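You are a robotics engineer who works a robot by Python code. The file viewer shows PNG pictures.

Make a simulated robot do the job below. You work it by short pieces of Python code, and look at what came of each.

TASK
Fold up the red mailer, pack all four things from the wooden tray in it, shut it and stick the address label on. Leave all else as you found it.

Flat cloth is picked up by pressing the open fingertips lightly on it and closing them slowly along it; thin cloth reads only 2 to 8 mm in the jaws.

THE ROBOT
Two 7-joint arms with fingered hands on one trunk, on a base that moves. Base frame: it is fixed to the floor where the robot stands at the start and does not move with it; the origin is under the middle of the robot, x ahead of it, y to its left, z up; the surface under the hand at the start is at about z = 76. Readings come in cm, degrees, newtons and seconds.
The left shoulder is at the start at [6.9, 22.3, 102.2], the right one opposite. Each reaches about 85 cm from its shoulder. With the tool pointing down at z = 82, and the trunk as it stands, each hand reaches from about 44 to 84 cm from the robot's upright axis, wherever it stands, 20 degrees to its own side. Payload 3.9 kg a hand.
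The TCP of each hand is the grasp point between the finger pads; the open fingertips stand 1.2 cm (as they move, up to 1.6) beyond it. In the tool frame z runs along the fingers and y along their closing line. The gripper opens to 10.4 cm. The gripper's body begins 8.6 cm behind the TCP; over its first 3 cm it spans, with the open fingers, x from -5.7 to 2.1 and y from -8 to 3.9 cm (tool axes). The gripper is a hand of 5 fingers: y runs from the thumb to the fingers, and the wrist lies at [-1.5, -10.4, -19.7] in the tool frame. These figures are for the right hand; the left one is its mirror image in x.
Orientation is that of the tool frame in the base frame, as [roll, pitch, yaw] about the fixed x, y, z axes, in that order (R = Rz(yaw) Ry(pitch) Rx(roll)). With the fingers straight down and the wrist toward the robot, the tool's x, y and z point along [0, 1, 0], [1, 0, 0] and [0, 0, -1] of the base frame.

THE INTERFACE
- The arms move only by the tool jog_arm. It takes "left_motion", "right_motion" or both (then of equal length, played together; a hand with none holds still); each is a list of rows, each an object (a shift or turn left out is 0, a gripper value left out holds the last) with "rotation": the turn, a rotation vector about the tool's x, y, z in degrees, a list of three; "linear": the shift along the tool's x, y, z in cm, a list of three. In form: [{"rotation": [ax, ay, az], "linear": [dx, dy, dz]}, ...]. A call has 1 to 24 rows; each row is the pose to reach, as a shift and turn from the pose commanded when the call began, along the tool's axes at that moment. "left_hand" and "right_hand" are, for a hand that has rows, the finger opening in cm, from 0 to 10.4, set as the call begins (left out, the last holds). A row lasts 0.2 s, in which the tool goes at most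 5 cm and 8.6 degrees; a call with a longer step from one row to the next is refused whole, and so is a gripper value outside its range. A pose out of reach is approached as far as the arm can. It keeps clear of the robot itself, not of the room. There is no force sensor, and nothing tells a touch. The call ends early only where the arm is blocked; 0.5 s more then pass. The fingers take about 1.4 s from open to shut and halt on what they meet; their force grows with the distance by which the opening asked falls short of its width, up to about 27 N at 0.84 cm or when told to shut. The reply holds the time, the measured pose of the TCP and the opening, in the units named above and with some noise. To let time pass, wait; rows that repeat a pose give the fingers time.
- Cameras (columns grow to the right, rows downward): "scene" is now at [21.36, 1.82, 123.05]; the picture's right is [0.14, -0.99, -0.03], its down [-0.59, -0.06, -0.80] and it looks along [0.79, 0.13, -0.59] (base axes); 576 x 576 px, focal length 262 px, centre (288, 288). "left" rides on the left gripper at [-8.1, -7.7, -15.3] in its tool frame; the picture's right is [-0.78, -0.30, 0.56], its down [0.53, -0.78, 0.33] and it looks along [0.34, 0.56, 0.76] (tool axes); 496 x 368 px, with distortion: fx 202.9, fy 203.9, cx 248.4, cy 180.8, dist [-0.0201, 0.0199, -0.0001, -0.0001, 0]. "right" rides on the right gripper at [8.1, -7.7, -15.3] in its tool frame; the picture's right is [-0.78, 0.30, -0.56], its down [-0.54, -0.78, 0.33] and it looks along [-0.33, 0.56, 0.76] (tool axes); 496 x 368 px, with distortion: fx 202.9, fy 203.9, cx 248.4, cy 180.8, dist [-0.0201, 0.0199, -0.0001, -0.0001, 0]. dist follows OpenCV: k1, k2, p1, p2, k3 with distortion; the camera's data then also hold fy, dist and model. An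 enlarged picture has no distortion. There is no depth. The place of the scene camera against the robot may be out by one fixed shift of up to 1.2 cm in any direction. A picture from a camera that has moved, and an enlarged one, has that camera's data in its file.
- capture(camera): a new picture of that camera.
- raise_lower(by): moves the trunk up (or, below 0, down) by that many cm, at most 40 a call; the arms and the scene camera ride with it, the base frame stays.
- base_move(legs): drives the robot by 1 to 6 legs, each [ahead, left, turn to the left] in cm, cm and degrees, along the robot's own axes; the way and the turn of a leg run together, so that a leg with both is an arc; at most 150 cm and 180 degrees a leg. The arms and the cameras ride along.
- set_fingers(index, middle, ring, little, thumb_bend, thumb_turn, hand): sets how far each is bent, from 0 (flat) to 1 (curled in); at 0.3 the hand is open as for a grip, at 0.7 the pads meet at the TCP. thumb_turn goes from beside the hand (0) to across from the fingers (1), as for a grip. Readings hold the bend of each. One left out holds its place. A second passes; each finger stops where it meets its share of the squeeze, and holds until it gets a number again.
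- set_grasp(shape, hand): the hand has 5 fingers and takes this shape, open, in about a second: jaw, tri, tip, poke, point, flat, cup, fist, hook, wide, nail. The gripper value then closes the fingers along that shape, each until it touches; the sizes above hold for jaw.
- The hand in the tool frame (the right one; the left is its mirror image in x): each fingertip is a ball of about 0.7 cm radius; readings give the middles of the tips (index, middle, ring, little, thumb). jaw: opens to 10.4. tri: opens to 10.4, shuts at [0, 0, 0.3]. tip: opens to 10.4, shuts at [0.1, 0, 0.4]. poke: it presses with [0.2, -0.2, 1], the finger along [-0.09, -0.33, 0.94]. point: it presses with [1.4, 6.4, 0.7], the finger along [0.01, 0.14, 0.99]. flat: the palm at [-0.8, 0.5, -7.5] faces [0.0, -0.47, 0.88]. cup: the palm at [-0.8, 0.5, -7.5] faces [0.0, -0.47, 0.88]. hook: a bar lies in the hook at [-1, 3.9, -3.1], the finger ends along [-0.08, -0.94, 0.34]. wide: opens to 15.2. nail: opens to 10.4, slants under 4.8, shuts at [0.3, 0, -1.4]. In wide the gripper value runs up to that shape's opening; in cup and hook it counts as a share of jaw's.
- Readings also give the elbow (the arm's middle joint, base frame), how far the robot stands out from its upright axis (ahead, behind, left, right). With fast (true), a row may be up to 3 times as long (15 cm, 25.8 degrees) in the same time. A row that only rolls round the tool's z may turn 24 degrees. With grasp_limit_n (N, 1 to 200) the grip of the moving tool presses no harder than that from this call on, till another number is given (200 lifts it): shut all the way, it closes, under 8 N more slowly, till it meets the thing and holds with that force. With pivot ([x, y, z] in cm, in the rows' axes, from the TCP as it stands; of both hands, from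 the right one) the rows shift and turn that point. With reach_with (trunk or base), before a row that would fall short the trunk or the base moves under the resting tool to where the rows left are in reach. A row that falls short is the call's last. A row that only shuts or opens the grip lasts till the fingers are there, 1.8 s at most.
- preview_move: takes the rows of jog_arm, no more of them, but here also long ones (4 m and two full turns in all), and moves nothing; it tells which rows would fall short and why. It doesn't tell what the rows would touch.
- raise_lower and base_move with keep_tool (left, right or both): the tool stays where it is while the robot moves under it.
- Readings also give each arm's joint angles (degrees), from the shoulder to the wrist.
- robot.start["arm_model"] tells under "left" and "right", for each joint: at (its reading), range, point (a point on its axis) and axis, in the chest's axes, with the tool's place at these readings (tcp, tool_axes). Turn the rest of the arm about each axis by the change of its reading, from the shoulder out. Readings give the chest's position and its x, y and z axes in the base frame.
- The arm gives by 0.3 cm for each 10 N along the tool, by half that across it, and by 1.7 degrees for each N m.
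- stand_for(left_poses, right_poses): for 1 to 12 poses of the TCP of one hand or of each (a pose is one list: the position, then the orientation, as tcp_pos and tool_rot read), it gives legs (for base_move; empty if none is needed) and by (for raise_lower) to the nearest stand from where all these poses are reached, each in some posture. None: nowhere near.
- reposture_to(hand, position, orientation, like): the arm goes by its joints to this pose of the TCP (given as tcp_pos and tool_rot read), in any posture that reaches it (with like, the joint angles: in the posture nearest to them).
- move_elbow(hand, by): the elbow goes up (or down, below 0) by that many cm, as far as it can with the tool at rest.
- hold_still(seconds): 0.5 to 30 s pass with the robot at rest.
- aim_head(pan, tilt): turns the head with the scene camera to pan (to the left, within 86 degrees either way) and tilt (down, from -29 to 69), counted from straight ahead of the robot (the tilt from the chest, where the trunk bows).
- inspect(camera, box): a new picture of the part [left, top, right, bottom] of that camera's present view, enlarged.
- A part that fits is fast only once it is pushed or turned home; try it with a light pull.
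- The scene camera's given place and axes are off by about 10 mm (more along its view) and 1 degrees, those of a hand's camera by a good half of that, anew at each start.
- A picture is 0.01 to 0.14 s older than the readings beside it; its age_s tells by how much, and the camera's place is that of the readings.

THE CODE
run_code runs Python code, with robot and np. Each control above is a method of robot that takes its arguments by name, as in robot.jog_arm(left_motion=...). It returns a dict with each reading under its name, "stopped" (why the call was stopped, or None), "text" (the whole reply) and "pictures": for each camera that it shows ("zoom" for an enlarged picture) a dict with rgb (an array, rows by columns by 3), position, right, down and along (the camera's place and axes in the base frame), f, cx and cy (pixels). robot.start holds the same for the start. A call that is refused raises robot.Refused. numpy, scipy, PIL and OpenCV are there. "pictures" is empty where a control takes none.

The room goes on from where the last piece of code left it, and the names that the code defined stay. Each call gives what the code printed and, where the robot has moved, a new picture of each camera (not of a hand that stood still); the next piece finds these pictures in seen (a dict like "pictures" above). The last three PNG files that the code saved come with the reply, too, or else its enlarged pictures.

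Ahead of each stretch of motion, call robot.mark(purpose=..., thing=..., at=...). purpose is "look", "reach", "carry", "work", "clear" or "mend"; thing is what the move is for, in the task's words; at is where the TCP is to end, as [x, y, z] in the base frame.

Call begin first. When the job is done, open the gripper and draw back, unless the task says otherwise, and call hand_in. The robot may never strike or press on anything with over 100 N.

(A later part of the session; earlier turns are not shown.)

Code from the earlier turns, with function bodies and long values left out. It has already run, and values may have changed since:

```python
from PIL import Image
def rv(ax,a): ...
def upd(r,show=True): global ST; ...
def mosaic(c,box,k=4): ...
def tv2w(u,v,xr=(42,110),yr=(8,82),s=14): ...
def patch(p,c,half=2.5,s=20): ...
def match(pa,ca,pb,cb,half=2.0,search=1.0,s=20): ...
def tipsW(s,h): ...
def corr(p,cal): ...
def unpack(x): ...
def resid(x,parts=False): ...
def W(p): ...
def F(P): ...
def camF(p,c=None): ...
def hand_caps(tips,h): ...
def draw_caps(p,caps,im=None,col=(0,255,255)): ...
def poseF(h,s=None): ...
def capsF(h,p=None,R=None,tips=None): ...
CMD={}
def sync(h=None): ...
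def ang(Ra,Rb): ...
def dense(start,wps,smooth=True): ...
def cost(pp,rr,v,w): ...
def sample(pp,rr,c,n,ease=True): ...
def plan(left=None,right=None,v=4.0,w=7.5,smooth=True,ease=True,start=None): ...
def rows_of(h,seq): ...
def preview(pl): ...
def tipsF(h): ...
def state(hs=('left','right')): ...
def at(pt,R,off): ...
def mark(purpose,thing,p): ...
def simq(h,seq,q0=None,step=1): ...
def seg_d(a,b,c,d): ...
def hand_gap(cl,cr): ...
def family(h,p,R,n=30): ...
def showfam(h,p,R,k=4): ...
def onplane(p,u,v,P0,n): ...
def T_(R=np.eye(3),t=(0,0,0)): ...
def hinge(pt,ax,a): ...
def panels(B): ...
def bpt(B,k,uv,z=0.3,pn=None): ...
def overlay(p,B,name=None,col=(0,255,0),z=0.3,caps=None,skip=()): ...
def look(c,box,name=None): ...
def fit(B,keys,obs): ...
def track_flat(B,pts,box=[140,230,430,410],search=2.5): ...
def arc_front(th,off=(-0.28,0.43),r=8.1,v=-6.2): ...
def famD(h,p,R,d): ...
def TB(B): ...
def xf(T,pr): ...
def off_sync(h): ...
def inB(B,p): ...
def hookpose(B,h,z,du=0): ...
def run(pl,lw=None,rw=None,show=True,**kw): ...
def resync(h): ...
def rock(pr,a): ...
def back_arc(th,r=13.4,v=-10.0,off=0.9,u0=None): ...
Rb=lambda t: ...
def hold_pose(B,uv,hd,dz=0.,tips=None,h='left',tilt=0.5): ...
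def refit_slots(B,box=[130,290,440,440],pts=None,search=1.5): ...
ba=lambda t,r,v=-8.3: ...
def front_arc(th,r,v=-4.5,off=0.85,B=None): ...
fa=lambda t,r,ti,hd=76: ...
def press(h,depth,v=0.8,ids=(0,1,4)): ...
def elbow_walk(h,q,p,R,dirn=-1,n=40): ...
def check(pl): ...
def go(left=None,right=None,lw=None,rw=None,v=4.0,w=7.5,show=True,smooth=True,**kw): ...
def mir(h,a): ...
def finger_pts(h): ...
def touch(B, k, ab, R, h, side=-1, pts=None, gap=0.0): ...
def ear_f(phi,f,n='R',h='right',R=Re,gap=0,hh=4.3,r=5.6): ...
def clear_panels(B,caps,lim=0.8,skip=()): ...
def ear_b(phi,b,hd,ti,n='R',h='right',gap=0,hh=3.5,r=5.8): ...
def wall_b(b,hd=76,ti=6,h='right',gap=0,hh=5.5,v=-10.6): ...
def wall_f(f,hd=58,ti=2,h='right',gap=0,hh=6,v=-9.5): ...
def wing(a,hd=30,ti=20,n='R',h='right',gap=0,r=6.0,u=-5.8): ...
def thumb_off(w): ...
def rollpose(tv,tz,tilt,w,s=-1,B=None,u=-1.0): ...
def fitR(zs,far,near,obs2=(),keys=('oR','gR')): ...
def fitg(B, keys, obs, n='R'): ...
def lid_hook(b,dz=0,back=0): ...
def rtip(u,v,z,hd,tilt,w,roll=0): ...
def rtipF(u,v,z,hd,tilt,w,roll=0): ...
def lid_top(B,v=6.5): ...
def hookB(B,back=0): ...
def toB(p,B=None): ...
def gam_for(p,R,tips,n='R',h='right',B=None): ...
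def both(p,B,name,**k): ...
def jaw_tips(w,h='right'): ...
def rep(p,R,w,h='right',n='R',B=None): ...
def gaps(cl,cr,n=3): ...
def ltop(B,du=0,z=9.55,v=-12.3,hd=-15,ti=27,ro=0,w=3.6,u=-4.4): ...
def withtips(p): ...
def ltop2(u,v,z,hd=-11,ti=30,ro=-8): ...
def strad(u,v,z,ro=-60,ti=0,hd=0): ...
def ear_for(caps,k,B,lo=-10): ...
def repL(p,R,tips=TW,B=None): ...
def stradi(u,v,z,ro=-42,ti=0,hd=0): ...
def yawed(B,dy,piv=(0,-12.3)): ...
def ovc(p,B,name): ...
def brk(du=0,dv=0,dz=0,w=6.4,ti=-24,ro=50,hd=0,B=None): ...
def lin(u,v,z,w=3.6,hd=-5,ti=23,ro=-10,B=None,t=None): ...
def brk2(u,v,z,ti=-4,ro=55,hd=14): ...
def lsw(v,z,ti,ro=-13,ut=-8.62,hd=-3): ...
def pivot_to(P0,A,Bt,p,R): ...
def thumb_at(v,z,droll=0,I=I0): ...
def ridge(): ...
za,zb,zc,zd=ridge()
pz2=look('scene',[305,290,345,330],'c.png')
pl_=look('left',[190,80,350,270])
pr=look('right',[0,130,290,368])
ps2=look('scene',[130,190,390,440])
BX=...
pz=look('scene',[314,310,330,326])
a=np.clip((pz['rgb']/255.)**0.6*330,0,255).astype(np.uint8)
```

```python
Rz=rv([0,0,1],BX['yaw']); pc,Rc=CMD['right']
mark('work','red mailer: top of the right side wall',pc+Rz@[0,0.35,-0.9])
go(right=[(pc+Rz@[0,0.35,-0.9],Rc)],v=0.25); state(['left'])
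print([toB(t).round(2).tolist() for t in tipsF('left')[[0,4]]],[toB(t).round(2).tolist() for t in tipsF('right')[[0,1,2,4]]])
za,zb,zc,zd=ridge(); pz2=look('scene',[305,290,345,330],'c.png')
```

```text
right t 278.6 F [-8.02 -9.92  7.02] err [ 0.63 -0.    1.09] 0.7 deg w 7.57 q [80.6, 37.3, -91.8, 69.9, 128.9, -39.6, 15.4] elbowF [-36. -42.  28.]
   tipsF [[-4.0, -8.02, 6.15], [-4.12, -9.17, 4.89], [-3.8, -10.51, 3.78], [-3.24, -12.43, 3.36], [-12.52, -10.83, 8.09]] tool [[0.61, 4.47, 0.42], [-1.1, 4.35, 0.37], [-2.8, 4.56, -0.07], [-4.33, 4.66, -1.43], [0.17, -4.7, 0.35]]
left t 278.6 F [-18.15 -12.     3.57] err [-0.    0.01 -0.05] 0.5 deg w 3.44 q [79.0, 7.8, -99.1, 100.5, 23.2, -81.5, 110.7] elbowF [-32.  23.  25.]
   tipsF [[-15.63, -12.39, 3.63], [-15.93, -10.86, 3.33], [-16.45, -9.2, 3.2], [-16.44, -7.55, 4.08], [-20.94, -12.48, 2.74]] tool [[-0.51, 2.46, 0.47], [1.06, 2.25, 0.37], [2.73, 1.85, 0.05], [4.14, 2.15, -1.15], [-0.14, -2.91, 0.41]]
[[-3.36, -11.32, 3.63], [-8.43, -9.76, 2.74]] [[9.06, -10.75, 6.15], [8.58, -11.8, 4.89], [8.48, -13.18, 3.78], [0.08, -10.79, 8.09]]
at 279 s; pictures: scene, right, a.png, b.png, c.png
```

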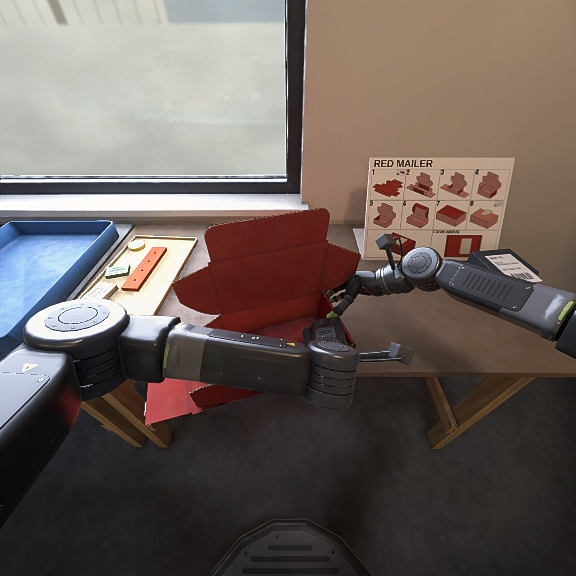

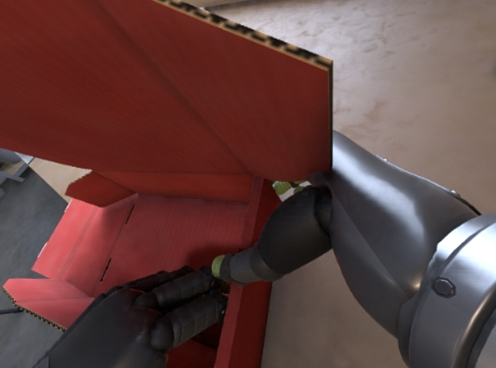

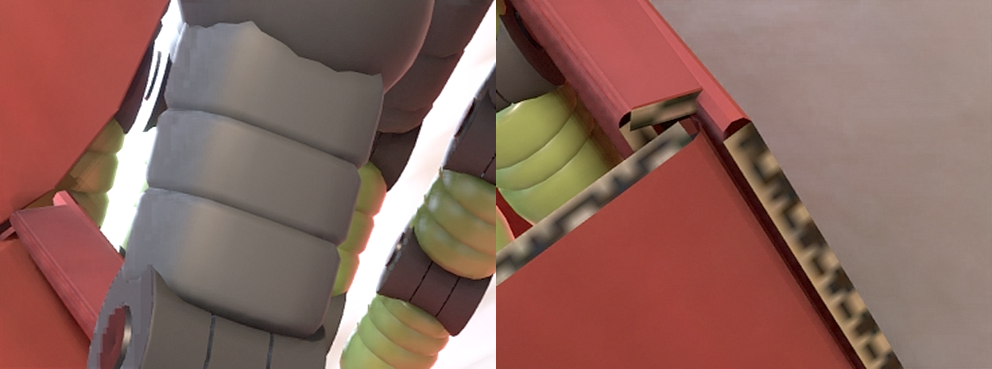

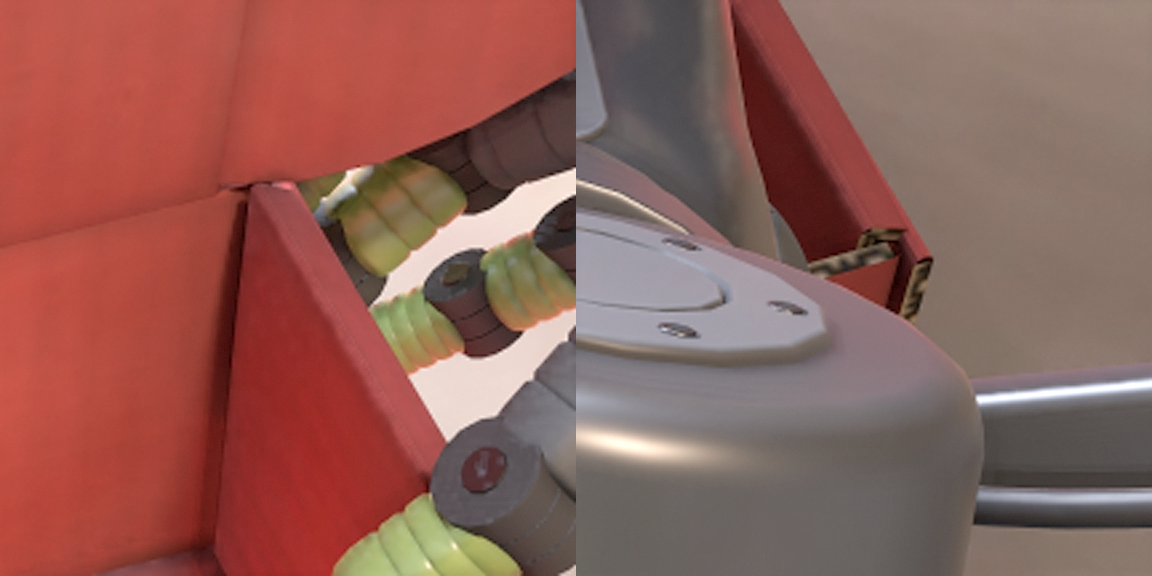

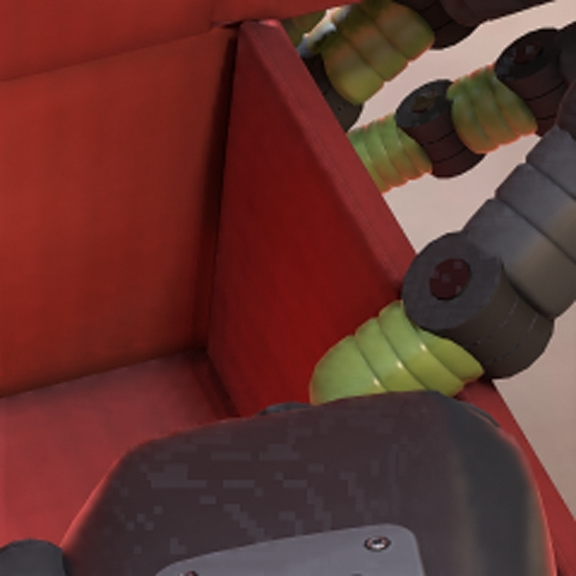

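```python
mark('work','red mailer: right inner wall (light check)',CMD['left'][0]+Rz@[0,0.6,0])
go(left=[(CMD['left'][0]+Rz@[0,0.6,0],CMD['left'][1])],v=0.2,show=False)
pc,Rc=CMD['right']
go(right=[(pc+Rz@[0,-0.6,1.6],Rc),(pc+Rz@[0.1,-1.4,2.9],Rc)],v=0.6); state(['left'])
print([toB(t).round(2).tolist() for t in tipsF('left')[[0,4]]],[toB(t).round(2).tolist() for t in tipsF('right')[[0,1,2,4]]])
za,zb,zc,zd=ridge(); pz2=look('scene',[305,290,345,330]); both(pz2,BX,'c.png')
```

```text
right t 282.5 F [ -7.97 -11.18   9.  ] err [0.15 0.03 0.17] 0.5 deg w 7.09 q [83.4, 39.2, -92.7, 71.2, 130.0, -41.2, 15.9] elbowF [-36. -43.  29.]
   tipsF [[-3.96, -9.26, 8.13], [-4.2, -10.46, 6.9], [-3.97, -11.68, 5.84], [-3.17, -13.69, 5.36], [-12.09, -12.4, 9.6]] tool [[0.61, 4.47, 0.42], [-1.1, 4.21, 0.37], [-2.7, 4.35, 0.03], [-4.33, 4.66, -1.43], [-0.37, -4.31, 0.28]]
left t 282.5 F [-18.47 -11.58   3.44] err [-0.14 -0.13 -0.18] 0.2 deg w 3.65 q [78.9, 8.9, -99.3, 102.0, 22.5, -81.7, 110.8] elbowF [-32.  23.  25.]
   tipsF [[-16.01, -12.04, 3.59], [-16.24, -10.44, 3.22], [-16.76, -8.78, 3.08], [-16.74, -7.13, 3.97], [-21.3, -12.16, 2.73]] tool [[-0.59, 2.41, 0.39], [1.06, 2.25, 0.37], [2.73, 1.85, 0.05], [4.14, 2.15, -1.15], [-0.29, -2.94, 0.3]]
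[[-3.61, -10.87, 3.59], [-8.68, -9.35, 2.73]] [[8.71, -11.95, 8.13], [8.1, -13.01, 6.9], [7.95, -14.24, 5.84], [0.01, -12.41, 9.6]]
at 283 s; pictures: scene, right, left, a.png, b.png, c.png
```

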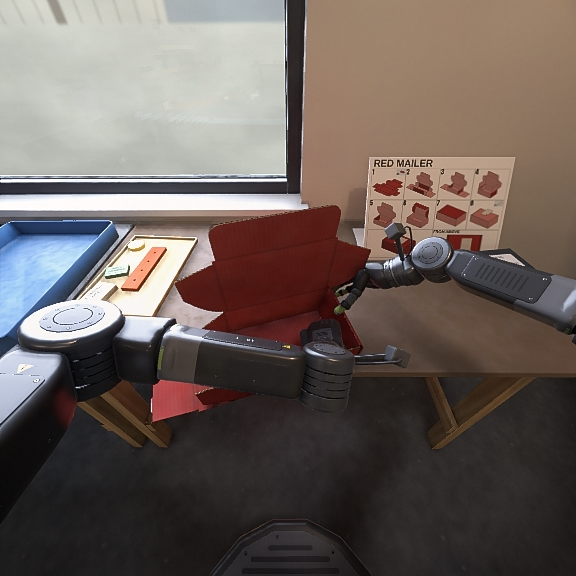

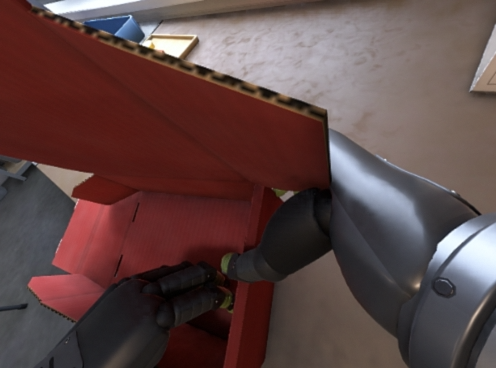

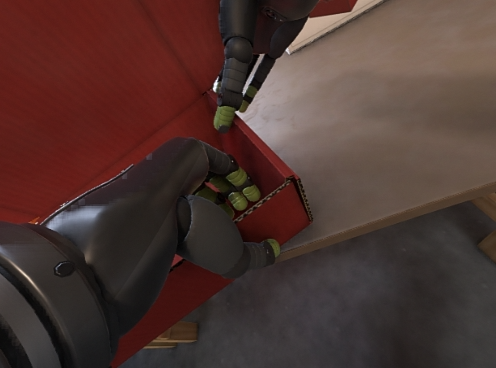

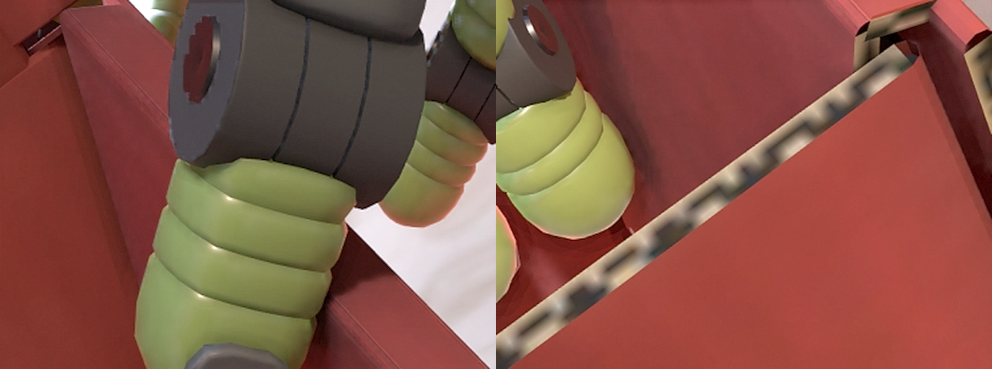

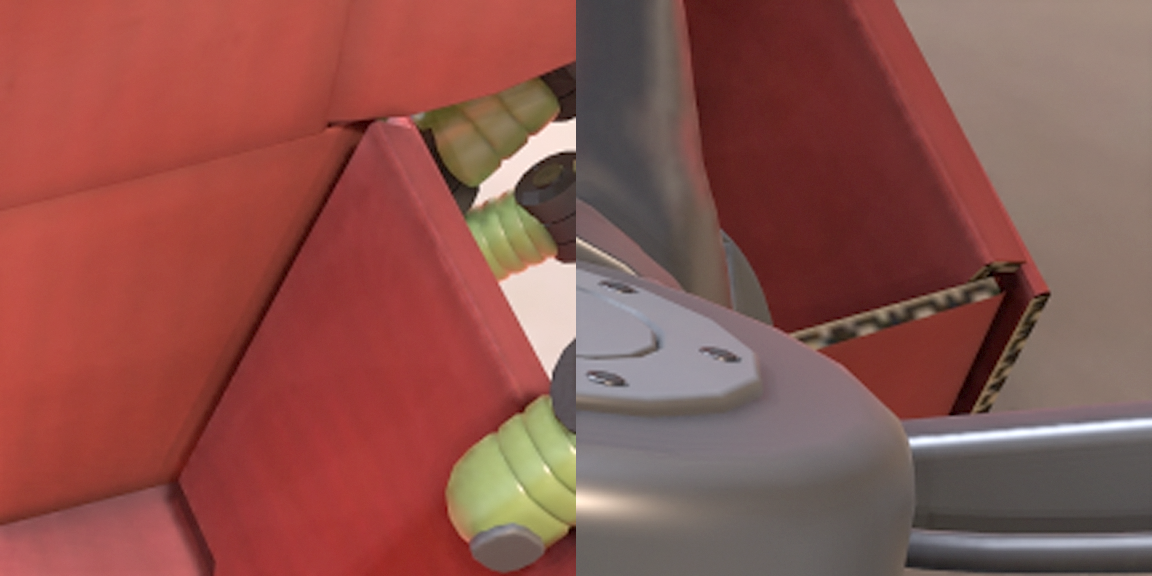

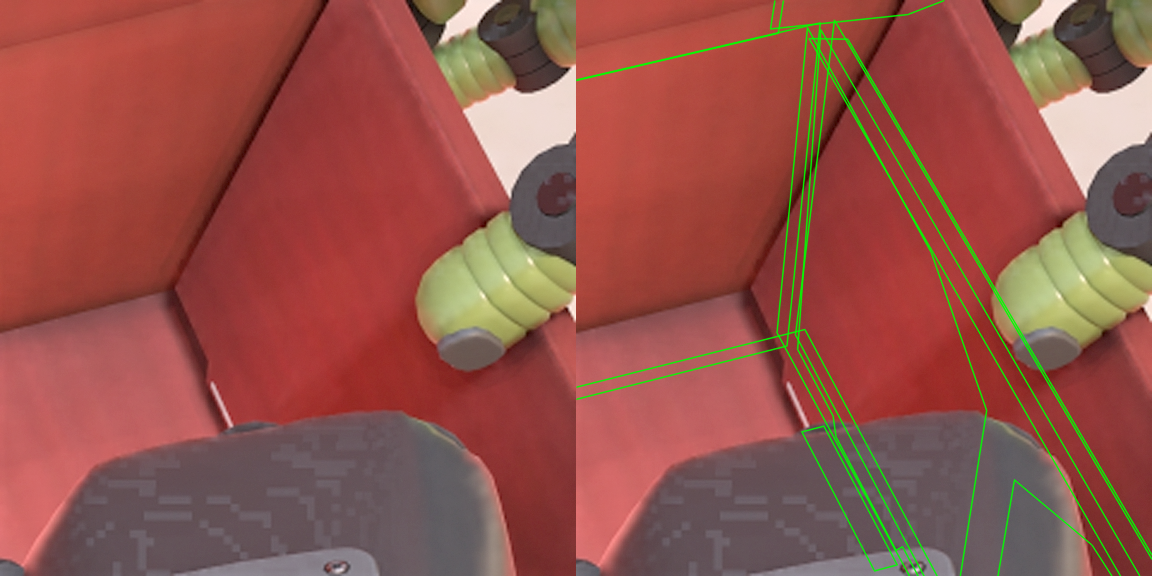

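```python
pl_=look('left',[190,70,350,260]); pr=look('right',[0,130,290,368]); ps2=look('scene',[130,190,390,440])
both(pl_,BX,'a.png'); both(pr,BX,'b.png'); both(ps2,BX,'c.png')
```

```text
at 283 s; pictures: a.png, b.png, c.png
```

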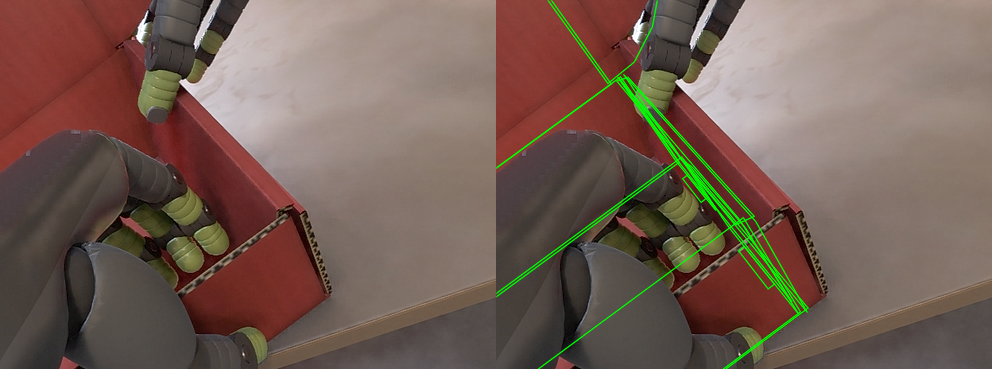

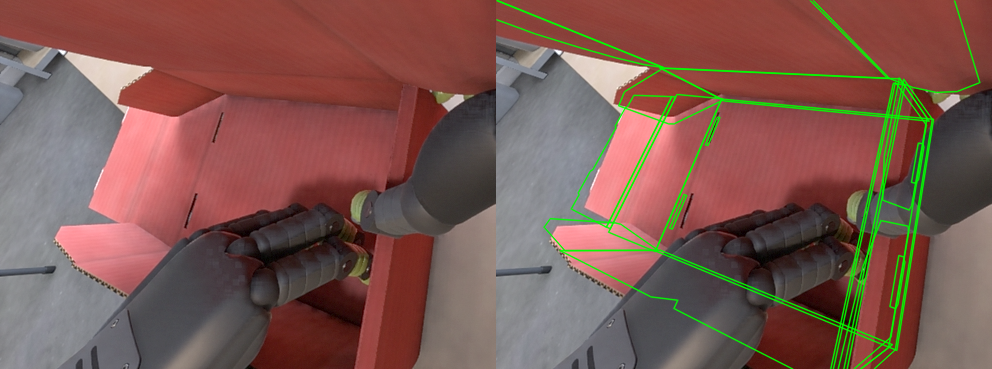

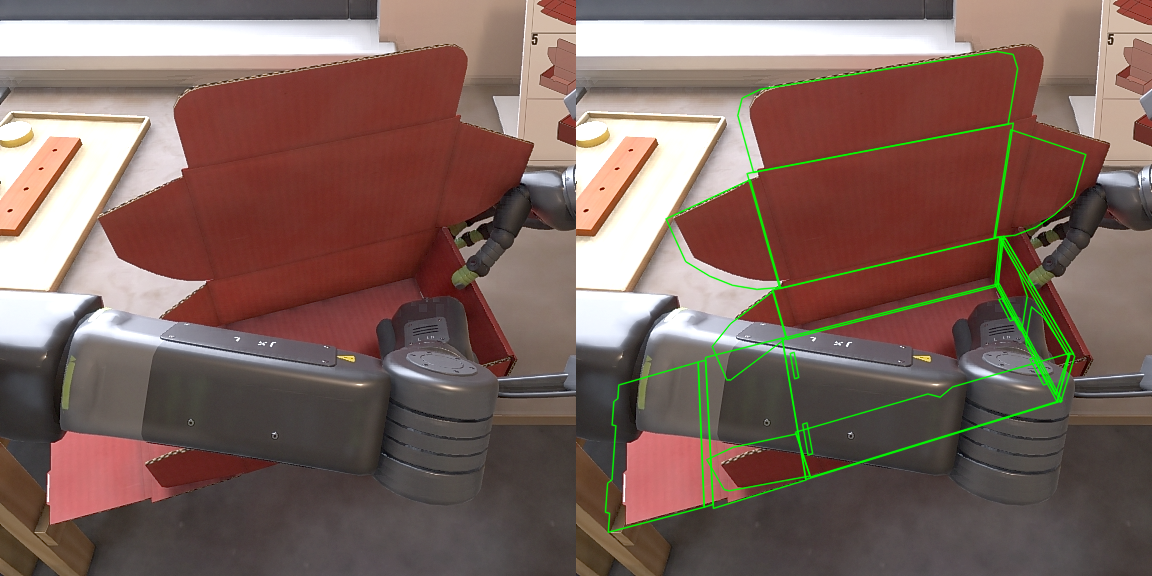

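```python
obs=[(pz2,'iR',(7.3,-29.15,0),(175,288)),(zc,'iR',(7.65,-21.4,0),(372,124)),(zc,'oR',(8,-20.65,0),(410,120)),(zd,'oR',(-8,-20.65,0),(474,294)),
 (pl_,'oR',(-8,-12.65,0),(331,297)),(pl_,'oR',(-8,-20.65,0),(307,209)),(pl_,'f',(-16.05,-12.25,0.15),(290,213)),(pl_,'iR',(-7.65,-21.4,0),(280,209)),(pl_,'b',(15.95,-11.5),(117,46)),
 (ps2,'iL',(-7.3,29.15),(50,524)),(ps2,'b',(15.95,11.5),(212,280)),(ps2,'l',(31.3,11.5),(182,169)),(ps2,'l',(31.3,-11.5),(460,116)),(ps2,'efL',(-14.2,19.65,0.15),(146,464)),(ps2,'wR',(28.1,-18.6),(535,142)),
 (pr,'slotLf',(5.78,11.9),(222,112)),(pr,'slotLn',(-5.78,11.9),(185,227)),(pr,'b',(15.95,11.5),(153,68))]
Bt=fit(dict(BX,sR=62,iR=100,roll=0),['u','v','yaw','f','b','l','oR','iR','efL','wR','z','pitch','roll'],obs)
BX=fit(dict(BX,sR=62,iR=100),['u','v','yaw','f','b','l','oR','iR','efL','wR'],obs)
print([toB(t).round(2).tolist() for t in tipsF('left')[[0,4]]],[toB(t).round(2).tolist() for t in tipsF('right')[[0,1,2,4]]])
```

```text
fit {'u': -15.39, 'v': -1.76, 'yaw': 17.47, 'f': 91.87, 'b': 88.55, 'l': 2.45, 'oR': 89.26, 'iR': 102.04, 'efL': 6.06, 'wR': 14.4, 'z': 0.9, 'pitch': -7.2, 'roll': -0.86} res [0.15 0.06 0.17 0.08 0.26 0.1  0.07 0.21 0.19 0.07 0.21 0.05 0.04 0.03
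 0.15 0.13 0.11 0.14]
fit {'u': -15.5, 'v': -1.69, 'yaw': 17.36, 'f': 85.83, 'b': 90.29, 'l': 3.83, 'oR': 85.99, 'iR': 103.64, 'efL': 4.78, 'wR': 12.64} res [0.95 0.58 0.54 0.77 0.15 0.68 0.08 0.59 1.71 0.34 0.53 0.38 0.75 0.16
 1.25 0.96 0.22 2.17]
[[-3.58, -9.73, 3.59], [-8.66, -8.27, 2.73]] [[8.76, -10.67, 8.13], [8.16, -11.74, 6.9], [8.02, -12.98, 5.84], [0.06, -11.24, 9.6]]
at 283 s; pictures: none, as the robot has not moved
```

```python
BX=dict(Bt,u=-15.33,z=0,pitch=0,roll=0,f=90,b=87,l=4,wR=18)
TR=np.array([[0.6,4.45,0.4],[-1.1,4.4,0.4],[-2.75,4.4,0.0],[-4.25,4.4,-1.35],[-0.1,-4.45,0.3]])
def two(th,ix,pitch,t=None,B=None,fix='th'):
    # right hand: thumb and index tips (box frame), fingers pitched down by 'pitch' toward +v
    t=TR if t is None else t; B=B or BX; a=inB(B,th); b=inB(B,ix); d=(b-a)/np.linalg.norm(b-a); dt=(t[0]-t[4])/np.linalg.norm(t[0]-t[4])
    zt=rv([0,0,1],B['yaw'])@np.array([0,np.cos(np.radians(pitch)),-np.sin(np.radians(pitch))])
    def fr(d,z): z=z-d*(z@d); z/=np.linalg.norm(z); return np.stack([d,z,np.cross(d,z)],1)
    R=fr(d,zt)@fr(dt,np.array([0,0,1.])).T
    return (a-R@t[4],R) if fix=='th' else (b-R@t[0],R)
def showR(p,R,t=None):
    t=TR if t is None else t; c=capsF('right',p,R,t); print([toB(p+R@x).round(1).tolist() for x in t[[0,1,2,4]]],clear_panels(BX,c,0.6),gaps(capsF('left'),c,1))
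p,R=poseF('right'); print('pitch now',np.degrees(np.arctan2(-(R[:,2][2]),(rv([0,0,1],-BX['yaw'])@R[:,2])[1]))); showR(p,R)
S=[two((0,-12.4,10.1),(8.7,-10.6,7.2),36,fix='ix'),two((0,-14.4,9.2),(8.75,-10.6,6.3),35,fix='ix'),two((0,-14.3,7.2),(8.7,-10.6,5.9),34,fix='ix'),two((0,-13.5,6.3),(8.55,-10.4,5.9),34,fix='ix')]
for a in S: showR(*a)
for q,e,el in simq('right',S): print(q.round(0),round(e,2))
```

```text
pitch now 36.36394495840156
[[8.6, -10.6, 8.1], [8.2, -11.6, 6.8], [7.9, -12.9, 5.8], [-0.2, -10.9, 9.8]] {'b': (-0.8, 9), 'l': (-0.7, 6), 'ebR': (-0.6, 9), 'oR': (-0.7, 12), 'sR': (0.3, 9), 'iR': (-0.2, 9), 'wR': (-1.6, 4)} [(np.float64(1.5), 5, 17)]
[[8.7, -10.6, 7.2], [8.3, -11.6, 5.9], [8.0, -12.9, 4.8], [0.4, -12.3, 10.0]] {'b': (-0.8, 9), 'l': (0.0, 6), 'ebR': (-0.3, 9), 'oR': (-0.7, 12), 'sR': (0.5, 17), 'iR': (-0.0, 9), 'wR': (-0.3, 4)} [(np.float64(2.8), 5, 17)]
[[8.7, -10.6, 6.3], [8.6, -11.6, 5.0], [8.6, -12.9, 3.9], [0.9, -14.0, 8.9]] {'b': (-0.6, 9), 'ebR': (-0.2, 9), 'oR': (-0.2, 12), 'sR': (0.5, 17), 'iR': (0.3, 9)} [(np.float64(4.0), 5, 17)]
[[8.7, -10.6, 5.9], [8.7, -11.6, 4.5], [8.9, -12.9, 3.4], [0.6, -14.1, 7.1]] {'b': (-0.5, 6), 'ebR': (-0.1, 9), 'oR': (0.1, 12), 'iR': (0.5, 6)} [(np.float64(3.9), 5, 17)]
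[[8.6, -10.4, 5.9], [8.7, -11.4, 4.5], [8.9, -12.7, 3.4], [0.2, -13.4, 6.3]] {'b': (-0.7, 6), 'efR': (0.4, 17), 'ebR': (0.0, 9), 'oR': (-0.3, 17), 'iR': (0.4, 9), 'wR': (0.1, 4)} [(np.float64(3.3), 5, 17)]
[ 82.  29. -90.  50. 137. -62.   6.] 0.0
[ 82.   9. -87.   7. 139. -87. -17.] 0.09
[ 79.  21. -85.  30. 141. -74. -19.] 0.0
[ 76.  28. -83.  44. 141. -63. -19.] 0.01
[ 76.  28. -83.  44. 141. -63. -19.] 0.01
at 283 s; pictures: none, as the robot has not moved
```

```python
S=[two((0,-12.4,10.1),(8.7,-11.0,7.2),38,fix='ix'),two((0,-14.2,9.3),(8.75,-11.4,6.3),38,fix='ix'),two((0,-14.2,7.2),(8.7,-11.4,5.9),36,fix='ix'),two((0,-13.45,6.3),(8.55,-10.9,5.9),35,fix='ix')]
for q,e,el in simq('right',S): print(q.round(0),round(e,2))
mark('mend','red mailer: right side wall',S[-1][0])
go(right=S,v=0.8,w=4); state(['left'])
pl_=look('left',[190,70,350,260]); pr=look('right',[0,100,290,368]); ps2=look('scene',[130,190,390,440])
both(pl_,BX,'a.png'); both(pr,BX,'b.png'); both(ps2,BX,'c.png')
```

```text
[ 83.  31. -91.  54. 135. -58.   9.] 0.0
[ 82.  22. -89.  35. 137. -73.  -4.] 0.0
[ 78.  28. -85.  43. 139. -64. -12.] 0.02
[ 75.  31. -83.  50. 140. -58. -15.] 0.0
[ 75.  31. -83.  50. 140. -58. -15.] 0.0
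right t 285.2 F [ -7.14 -12.47   6.46] err [ 0.24 -0.02  0.35] 0.3 deg w 7.44 q [75.0, 31.3, -81.0, 50.6, 137.4, -58.5, -13.8] elbowF [-35. -40.  25.]
   tipsF [[-3.65, -9.59, 6.25], [-3.21, -10.5, 4.88], [-2.76, -11.75, 3.86], [-1.49, -13.43, 3.34], [-11.17, -14.6, 6.69]] tool [[0.61, 4.47, 0.42], [-1.09, 4.52, 0.41], [-2.7, 4.37, -0.03], [-4.33, 4.66, -1.43], [-0.05, -4.56, 0.32]]
left t 285.2 F [-18.34 -11.51   3.49] err [-0.   -0.07 -0.13] 0.2 deg w 3.55 q [78.9, 9.0, -99.4, 102.0, 22.5, -81.6, 110.8] elbowF [-32.  23.  25.]
   tipsF [[-15.88, -11.98, 3.64], [-16.11, -10.38, 3.27], [-16.63, -8.72, 3.13], [-16.61, -7.06, 4.02], [-21.02, -11.82, 2.7]] tool [[-0.59, 2.41, 0.39], [1.06, 2.25, 0.37], [2.73, 1.85, 0.05], [4.14, 2.15, -1.15], [-0.01, -2.79, 0.34]]
at 285 s; pictures: scene, right, a.png, b.png, c.png
```

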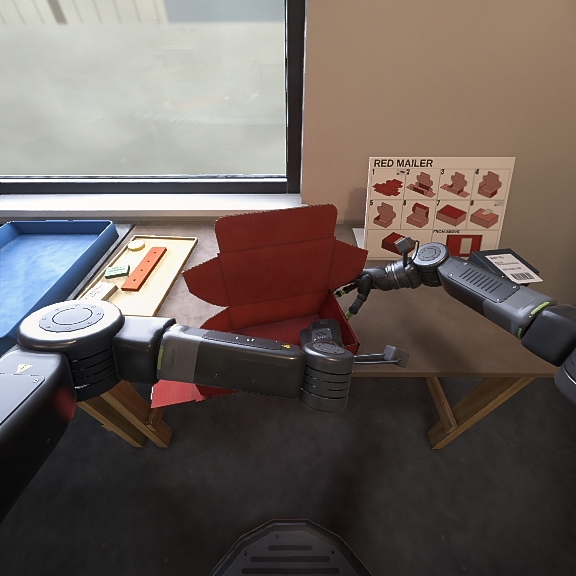

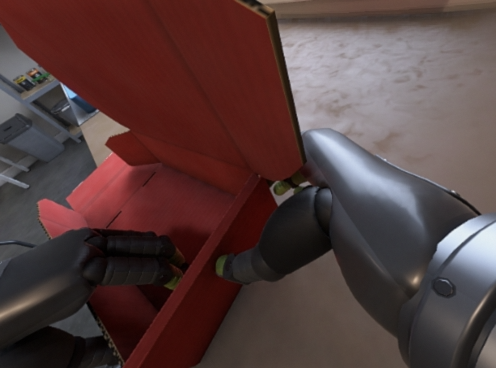

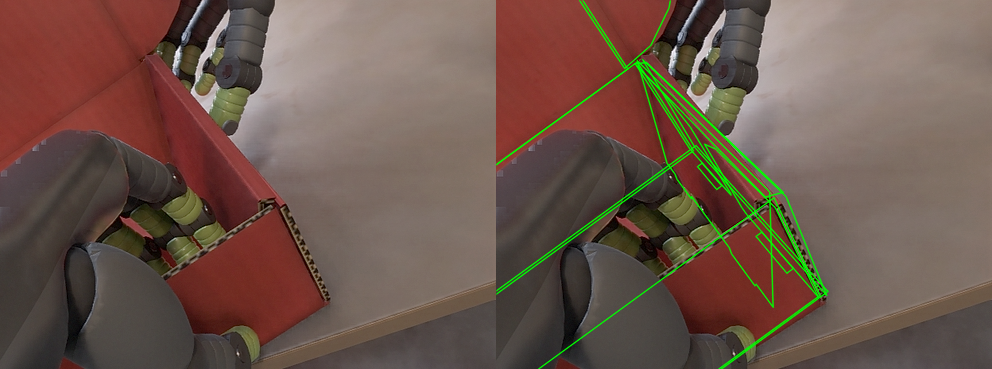

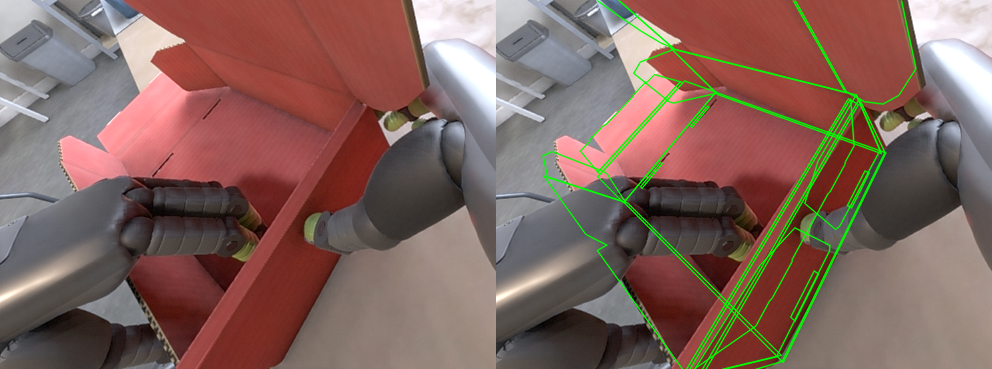

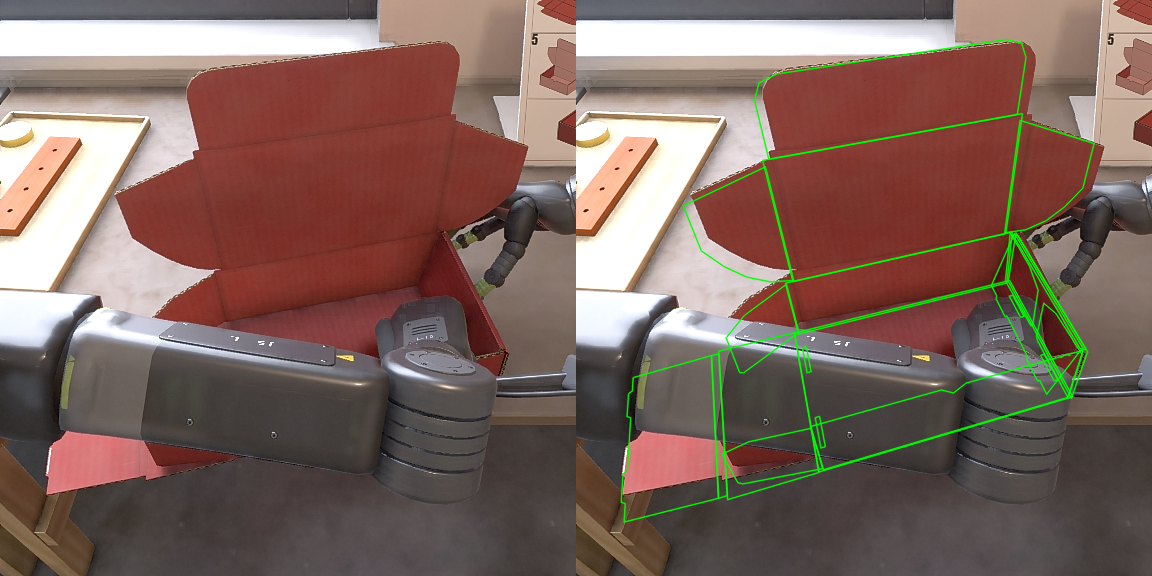

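```python
obs=[(ps2,'iR',(7.3,-29.15,0),(419,287)),(ps2,'oR',(8,-20.65,0),(446,232)),(ps2,'oR',(-8,-20.65,0),(510,353)),
 (pl_,'oR',(-8,-12.65,0),(330,300)),(pl_,'oR',(-8,-20.65,0),(287,204)),(pl_,'f',(-16.05,-12.25,0.15),(273,205)),(pl_,'iR',(-7.65,-21.4,0),(259,201)),(pl_,'oR',(8,-20.65,0),(156,54)),(pl_,'b',(15.95,-11.5),(142,60)),
 (ps2,'iL',(-7.3,29.15),(47,494)),(ps2,'b',(15.95,11.5),(221,269)),(ps2,'l',(31.3,11.5),(194,151)),(ps2,'l',(31.3,-11.5),(455,115)),(ps2,'wR',(28.1,-18.6),(528,146)),
 (pr,'slotLf',(5.78,11.9),(220,100)),(pr,'b',(15.95,11.5),(186,42))]
Bt=fit(dict(BX,sR=62,iR=100,roll=0),['u','v','yaw','f','b','l','oR','iR','wR','z','pitch','roll'],obs)
BX=fit(dict(BX,sR=62,iR=100),['u','v','yaw','f','b','l','oR','iR','wR'],obs)
print([toB(t).round(2).tolist() for t in tipsF('left')[[0,4]]],[toB(t).round(2).tolist() for t in tipsF('right')[[0,1,2,4]]])
```

```text
fit {'u': -14.84, 'v': -1.8, 'yaw': 13.93, 'f': 90.69, 'b': 87.59, 'l': 4.72, 'oR': 91.11, 'iR': 103.09, 'wR': 16.23, 'z': 0.15, 'pitch': 0.35, 'roll': 0.18} res [0.23 0.09 0.05 0.16 0.06 0.03 0.15 0.06 0.17 0.13 0.16 0.   0.08 0.04
 0.11 0.16]
fit {'u': -14.74, 'v': -1.78, 'yaw': 13.95, 'f': 91.24, 'b': 87.63, 'l': 4.2, 'oR': 90.84, 'iR': 103.28, 'wR': 16.58} res [0.26 0.09 0.09 0.14 0.02 0.   0.19 0.07 0.22 0.09 0.22 0.07 0.02 0.13
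 0.09 0.28]
[[-3.56, -9.62, 3.64], [-8.52, -8.23, 2.7]] [[8.88, -10.25, 6.25], [9.09, -11.25, 4.88], [9.22, -12.57, 3.86], [0.37, -13.31, 6.69]]
at 285 s; pictures: none, as the robot has not moved
```

```python
def carry(h,B1,B2,d=(0,0,0)):
    p,R=CMD[h]; return (inB(B2,toB(p,B1)+np.array(d,float)),rv([0,0,1],B2['yaw']-B1['yaw'])@R)
B2=yawed(BX,-7); B2['u']+=0.5; B2['v']+=1.0
Bh=yawed(BX,-1.5)
L=[carry('left',BX,Bh,(0,-0.3,0.1)),carry('left',BX,B2,(0,-1.85,0.3))]; Rr=[carry('right',BX,Bh,(-0.4,0,0)),carry('right',BX,B2,(-0.45,0,0))]
mark('work','red mailer: right inner wall',L[-1][0])
go(left=L,right=Rr,v=0.4,w=1.2); BX=dict(B2,sR=66,iR=114,b=89)
pl_=look('left',[190,70,350,260]); pr=look('right',[0,100,290,368]); ps2=look('scene',[130,190,390,440])
both(pl_,BX,'a.png'); both(pr,BX,'b.png'); both(ps2,BX,'c.png')
```

```text
left t 287.3 F [-17.41 -11.52   3.64] err [-0.13 -0.02 -0.28] 0.2 deg w 3.73 q [79.9, 11.5, -99.4, 101.5, 23.5, -73.6, 104.9] elbowF [-31.  24.  26.]
   tipsF [[-15.02, -12.27, 3.79], [-15.06, -10.65, 3.42], [-15.38, -8.94, 3.28], [-15.17, -7.3, 4.17], [-20.55, -11.32, 2.76]] tool [[-0.59, 2.41, 0.39], [1.06, 2.25, 0.37], [2.73, 1.85, 0.05], [4.14, 2.15, -1.15], [0.16, -3.24, 0.32]]
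right t 287.3 F [ -7.01 -12.33   6.39] err [ 0.19 -0.27  0.28] 0.6 deg w 7.44 q [75.0, 35.4, -84.0, 59.2, 137.4, -48.3, -8.1] elbowF [-36. -42.  26.]
   tipsF [[-3.22, -9.85, 6.18], [-2.89, -10.81, 4.82], [-2.58, -12.11, 3.8], [-1.5, -13.92, 3.29], [-11.12, -13.98, 6.59]] tool [[0.61, 4.47, 0.42], [-1.09, 4.52, 0.41], [-2.7, 4.37, -0.03], [-4.33, 4.66, -1.43], [-0.09, -4.42, 0.29]]
at 287 s; pictures: scene, right, left, a.png, b.png, c.png
```

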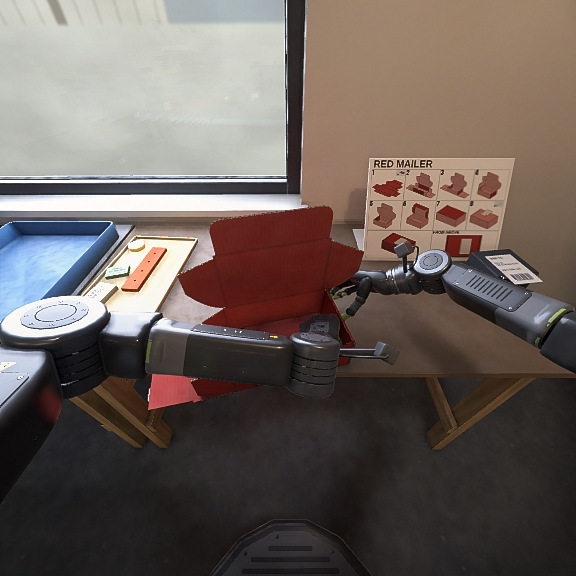

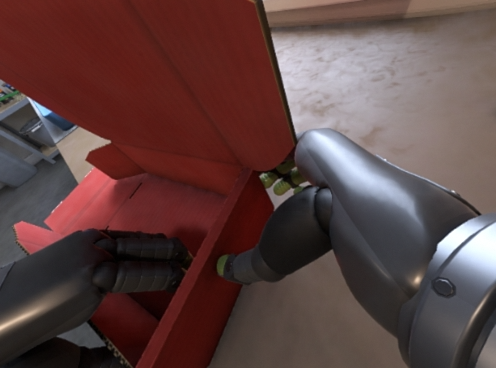

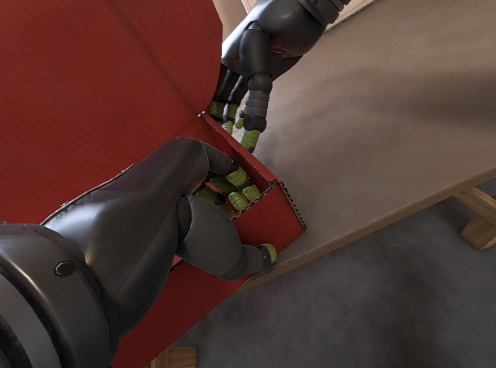

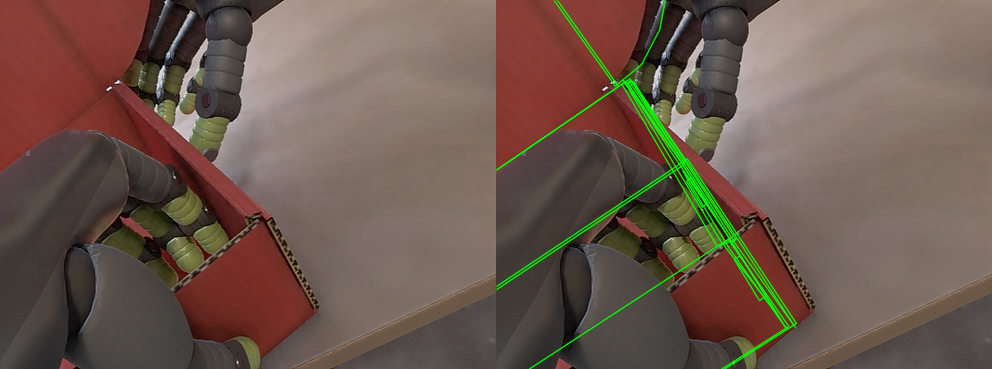

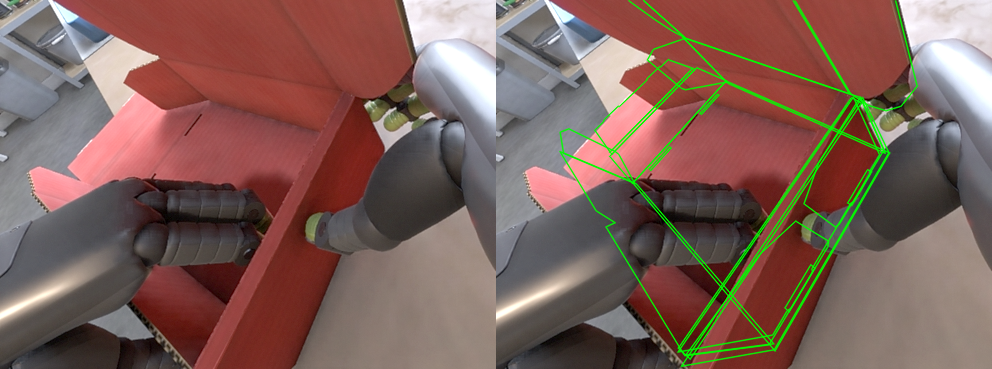

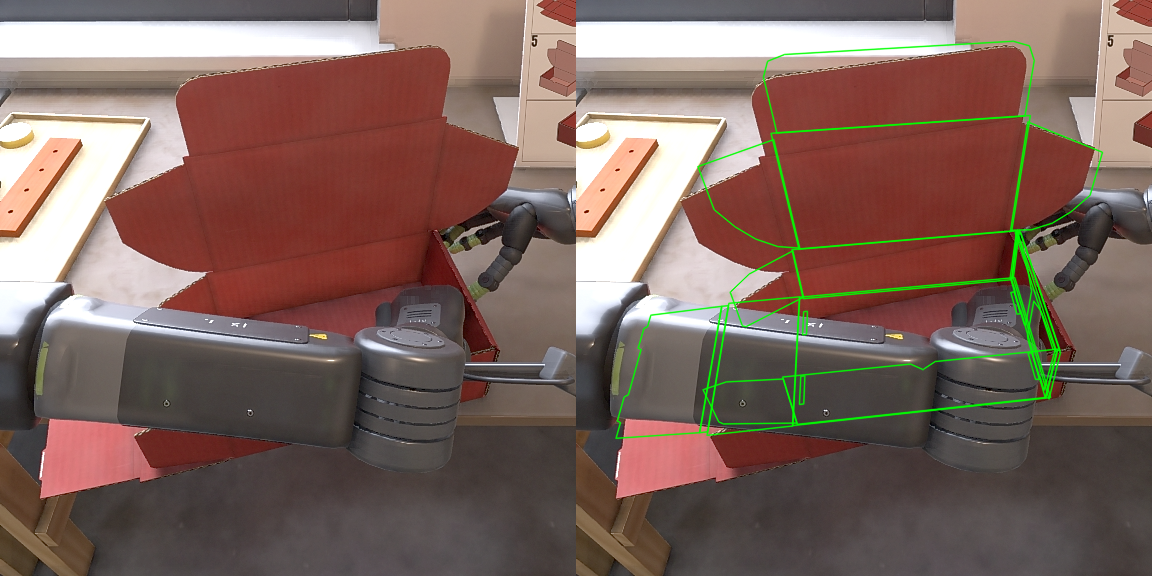

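```python
obs=[(ps2,'iR',(7.3,-29.15,0),(423,283)),(ps2,'oR',(8,-20.65,0),(439,231)),(ps2,'oR',(-8,-20.65,0),(501,350)),
 (pl_,'oR',(-8,-12.65,0),(319,308)),(pl_,'oR',(-8,-20.65,0),(274,218)),(pl_,'f',(-16.05,-12.25,0.15),(260,219)),(pl_,'iR',(-7.65,-21.4,0),(246,215)),(pl_,'oR',(8,-20.65,0),(122,82)),(pl_,'b',(15.95,-11.5),(108,90)),
 (ps2,'iL',(-7.3,29.15),(40,498)),(ps2,'b',(15.95,11.5),(212,271)),(ps2,'l',(31.3,11.5),(183,157)),(ps2,'l',(31.3,-11.5),(446,118)),(ps2,'wR',(28.1,-18.6),(518,147)),
 (pr,'slotLf',(5.78,11.9),(200,116)),(pr,'b',(15.95,11.5),(163,58))]
BX=fit(dict(BX,sR=64,iR=108),['u','v','yaw','f','b','l','oR','iR','wR'],obs)
print([toB(t).round(2).tolist() for t in tipsF('left')[[0,4]]],[toB(t).round(2).tolist() for t in tipsF('right')[[0,1,2,4]]]); print(toB(bpt(BX,'iR',(4.2,-29.5),0.15)).round(2))
pz=look('left',[180,95,240,140],'a.png'); pz2=look('scene',[305,285,345,325],'b.png')
```

```text
fit {'u': -14.47, 'v': -0.96, 'yaw': 15.11, 'f': 92.11, 'b': 87.38, 'l': 7.03, 'oR': 90.09, 'iR': 113.36, 'wR': 15.88} res [0.16 0.16 0.06 0.22 0.13 0.02 0.3  0.21 0.32 0.07 0.13 0.11 0.07 0.19
 0.24 0.12]
[[-3.48, -10.77, 3.79], [-8.57, -8.42, 2.76]] [[8.54, -11.51, 6.18], [8.61, -12.53, 4.82], [8.57, -13.86, 3.8], [-0.16, -13.45, 6.59]]
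[  4.2  -11.6    0.39]
at 287 s; pictures: a.png, b.png
```

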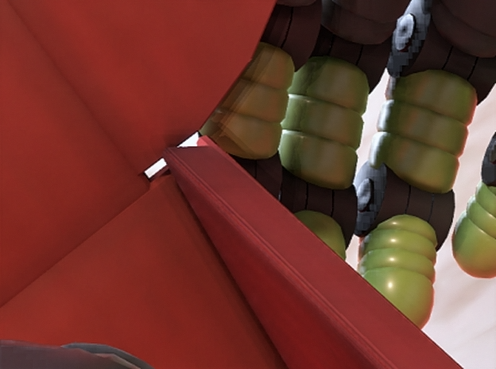

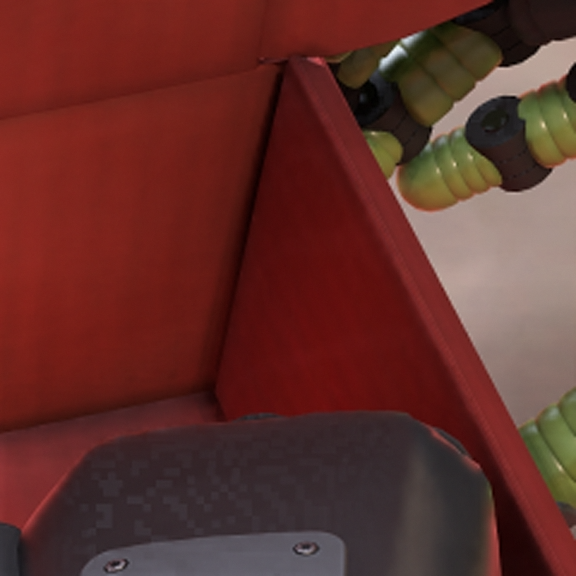

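```python
t7=jaw_tips(7.2,'left'); R=rv([0,0,1],2.0)@CMD['left'][1]
p=inB(BX,[0,-11.4,4.1])-R@t7[0]; p+=rv([0,0,1],BX['yaw'])@[-8.45-toB(p+R@t7[4])[0],0,0]
print([toB(p+R@x).round(2).tolist() for x in t7],clear_panels(dict(BX,iR=116),capsF('left',p,R,t7)),p-CMD['left'][0])
pr_=(CMD['right'][0]+rv([0,0,1],BX['yaw'])@[-0.1,0.1,0],CMD['right'][1])
mark('work','red mailer: right inner wall',p)
pl=plan(left=[(p,R)],right=[pr_],v=0.8); 
for h in pl: pl[h]+=[pl[h][-1]]
run(pl,lw=7.2)
print([toB(t).round(2).tolist() for t in tipsF('left')[[0,4]]],[toB(t).round(2).tolist() for t in tipsF('right')[[0,1,2,4]]])
pl_=look('left',[190,70,350,260]); pr=look('right',[0,100,290,368]); ps2=look('scene',[130,190,390,440]); BX.update(iR=116)
both(pl_,BX,'a.png'); both(pr,BX,'b.png'); both(ps2,BX,'c.png')
```

```text
[[-0.38, -11.4, 4.1], [0.12, -9.83, 3.69], [0.63, -8.17, 3.67], [0.75, -6.32, 4.98], [-8.45, -8.56, 2.61]] {'f': (-0.4, 17), 'efR': (-0.1, 6), 'ebR': (0.5, 6), 'oR': (0.3, 6), 'sR': (0.3, 5), 'iR': (-0.4, 6)} [ 1.14615737  0.11598278 -0.31898001]
left t 288.4 F [-16.11 -11.33   3.38] err [ 0.03  0.06 -0.22] 0.3 deg w 7.43 q [79.6, 10.9, -98.9, 98.9, 23.4, -73.8, 105.0] elbowF [-32.  24.  26.]
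   tipsF [[-11.97, -11.92, 3.82], [-11.76, -10.33, 3.5], [-11.74, -8.63, 3.54], [-11.68, -6.83, 4.4], [-20.66, -11.35, 2.32]] tool [[-0.51, 4.15, 0.39], [1.11, 4.31, 0.37], [2.76, 4.33, -0.04], [4.33, 4.53, -1.27], [0.03, -4.67, 0.27]]
right t 288.4 F [ -7.02 -12.28   6.26] err [ 0.31 -0.29  0.15] 0.5 deg w 7.65 q [75.0, 35.6, -84.1, 59.7, 137.3, -47.9, -7.6] elbowF [-36. -42.  26.]
   tipsF [[-3.25, -9.82, 6.04], [-2.89, -10.78, 4.68], [-2.59, -12.08, 3.66], [-1.52, -13.89, 3.15], [-11.3, -13.91, 6.47]] tool [[0.61, 4.44, 0.43], [-1.09, 4.52, 0.41], [-2.7, 4.37, -0.03], [-4.33, 4.66, -1.43], [-0.06, -4.57, 0.36]]
[[-0.45, -11.23, 3.82], [-8.69, -8.42, 2.32]] [[8.52, -11.48, 6.04], [8.62, -12.5, 4.68], [8.57, -13.83, 3.66], [-0.31, -13.33, 6.47]]
at 288 s; pictures: scene, left, a.png, b.png, c.png
```

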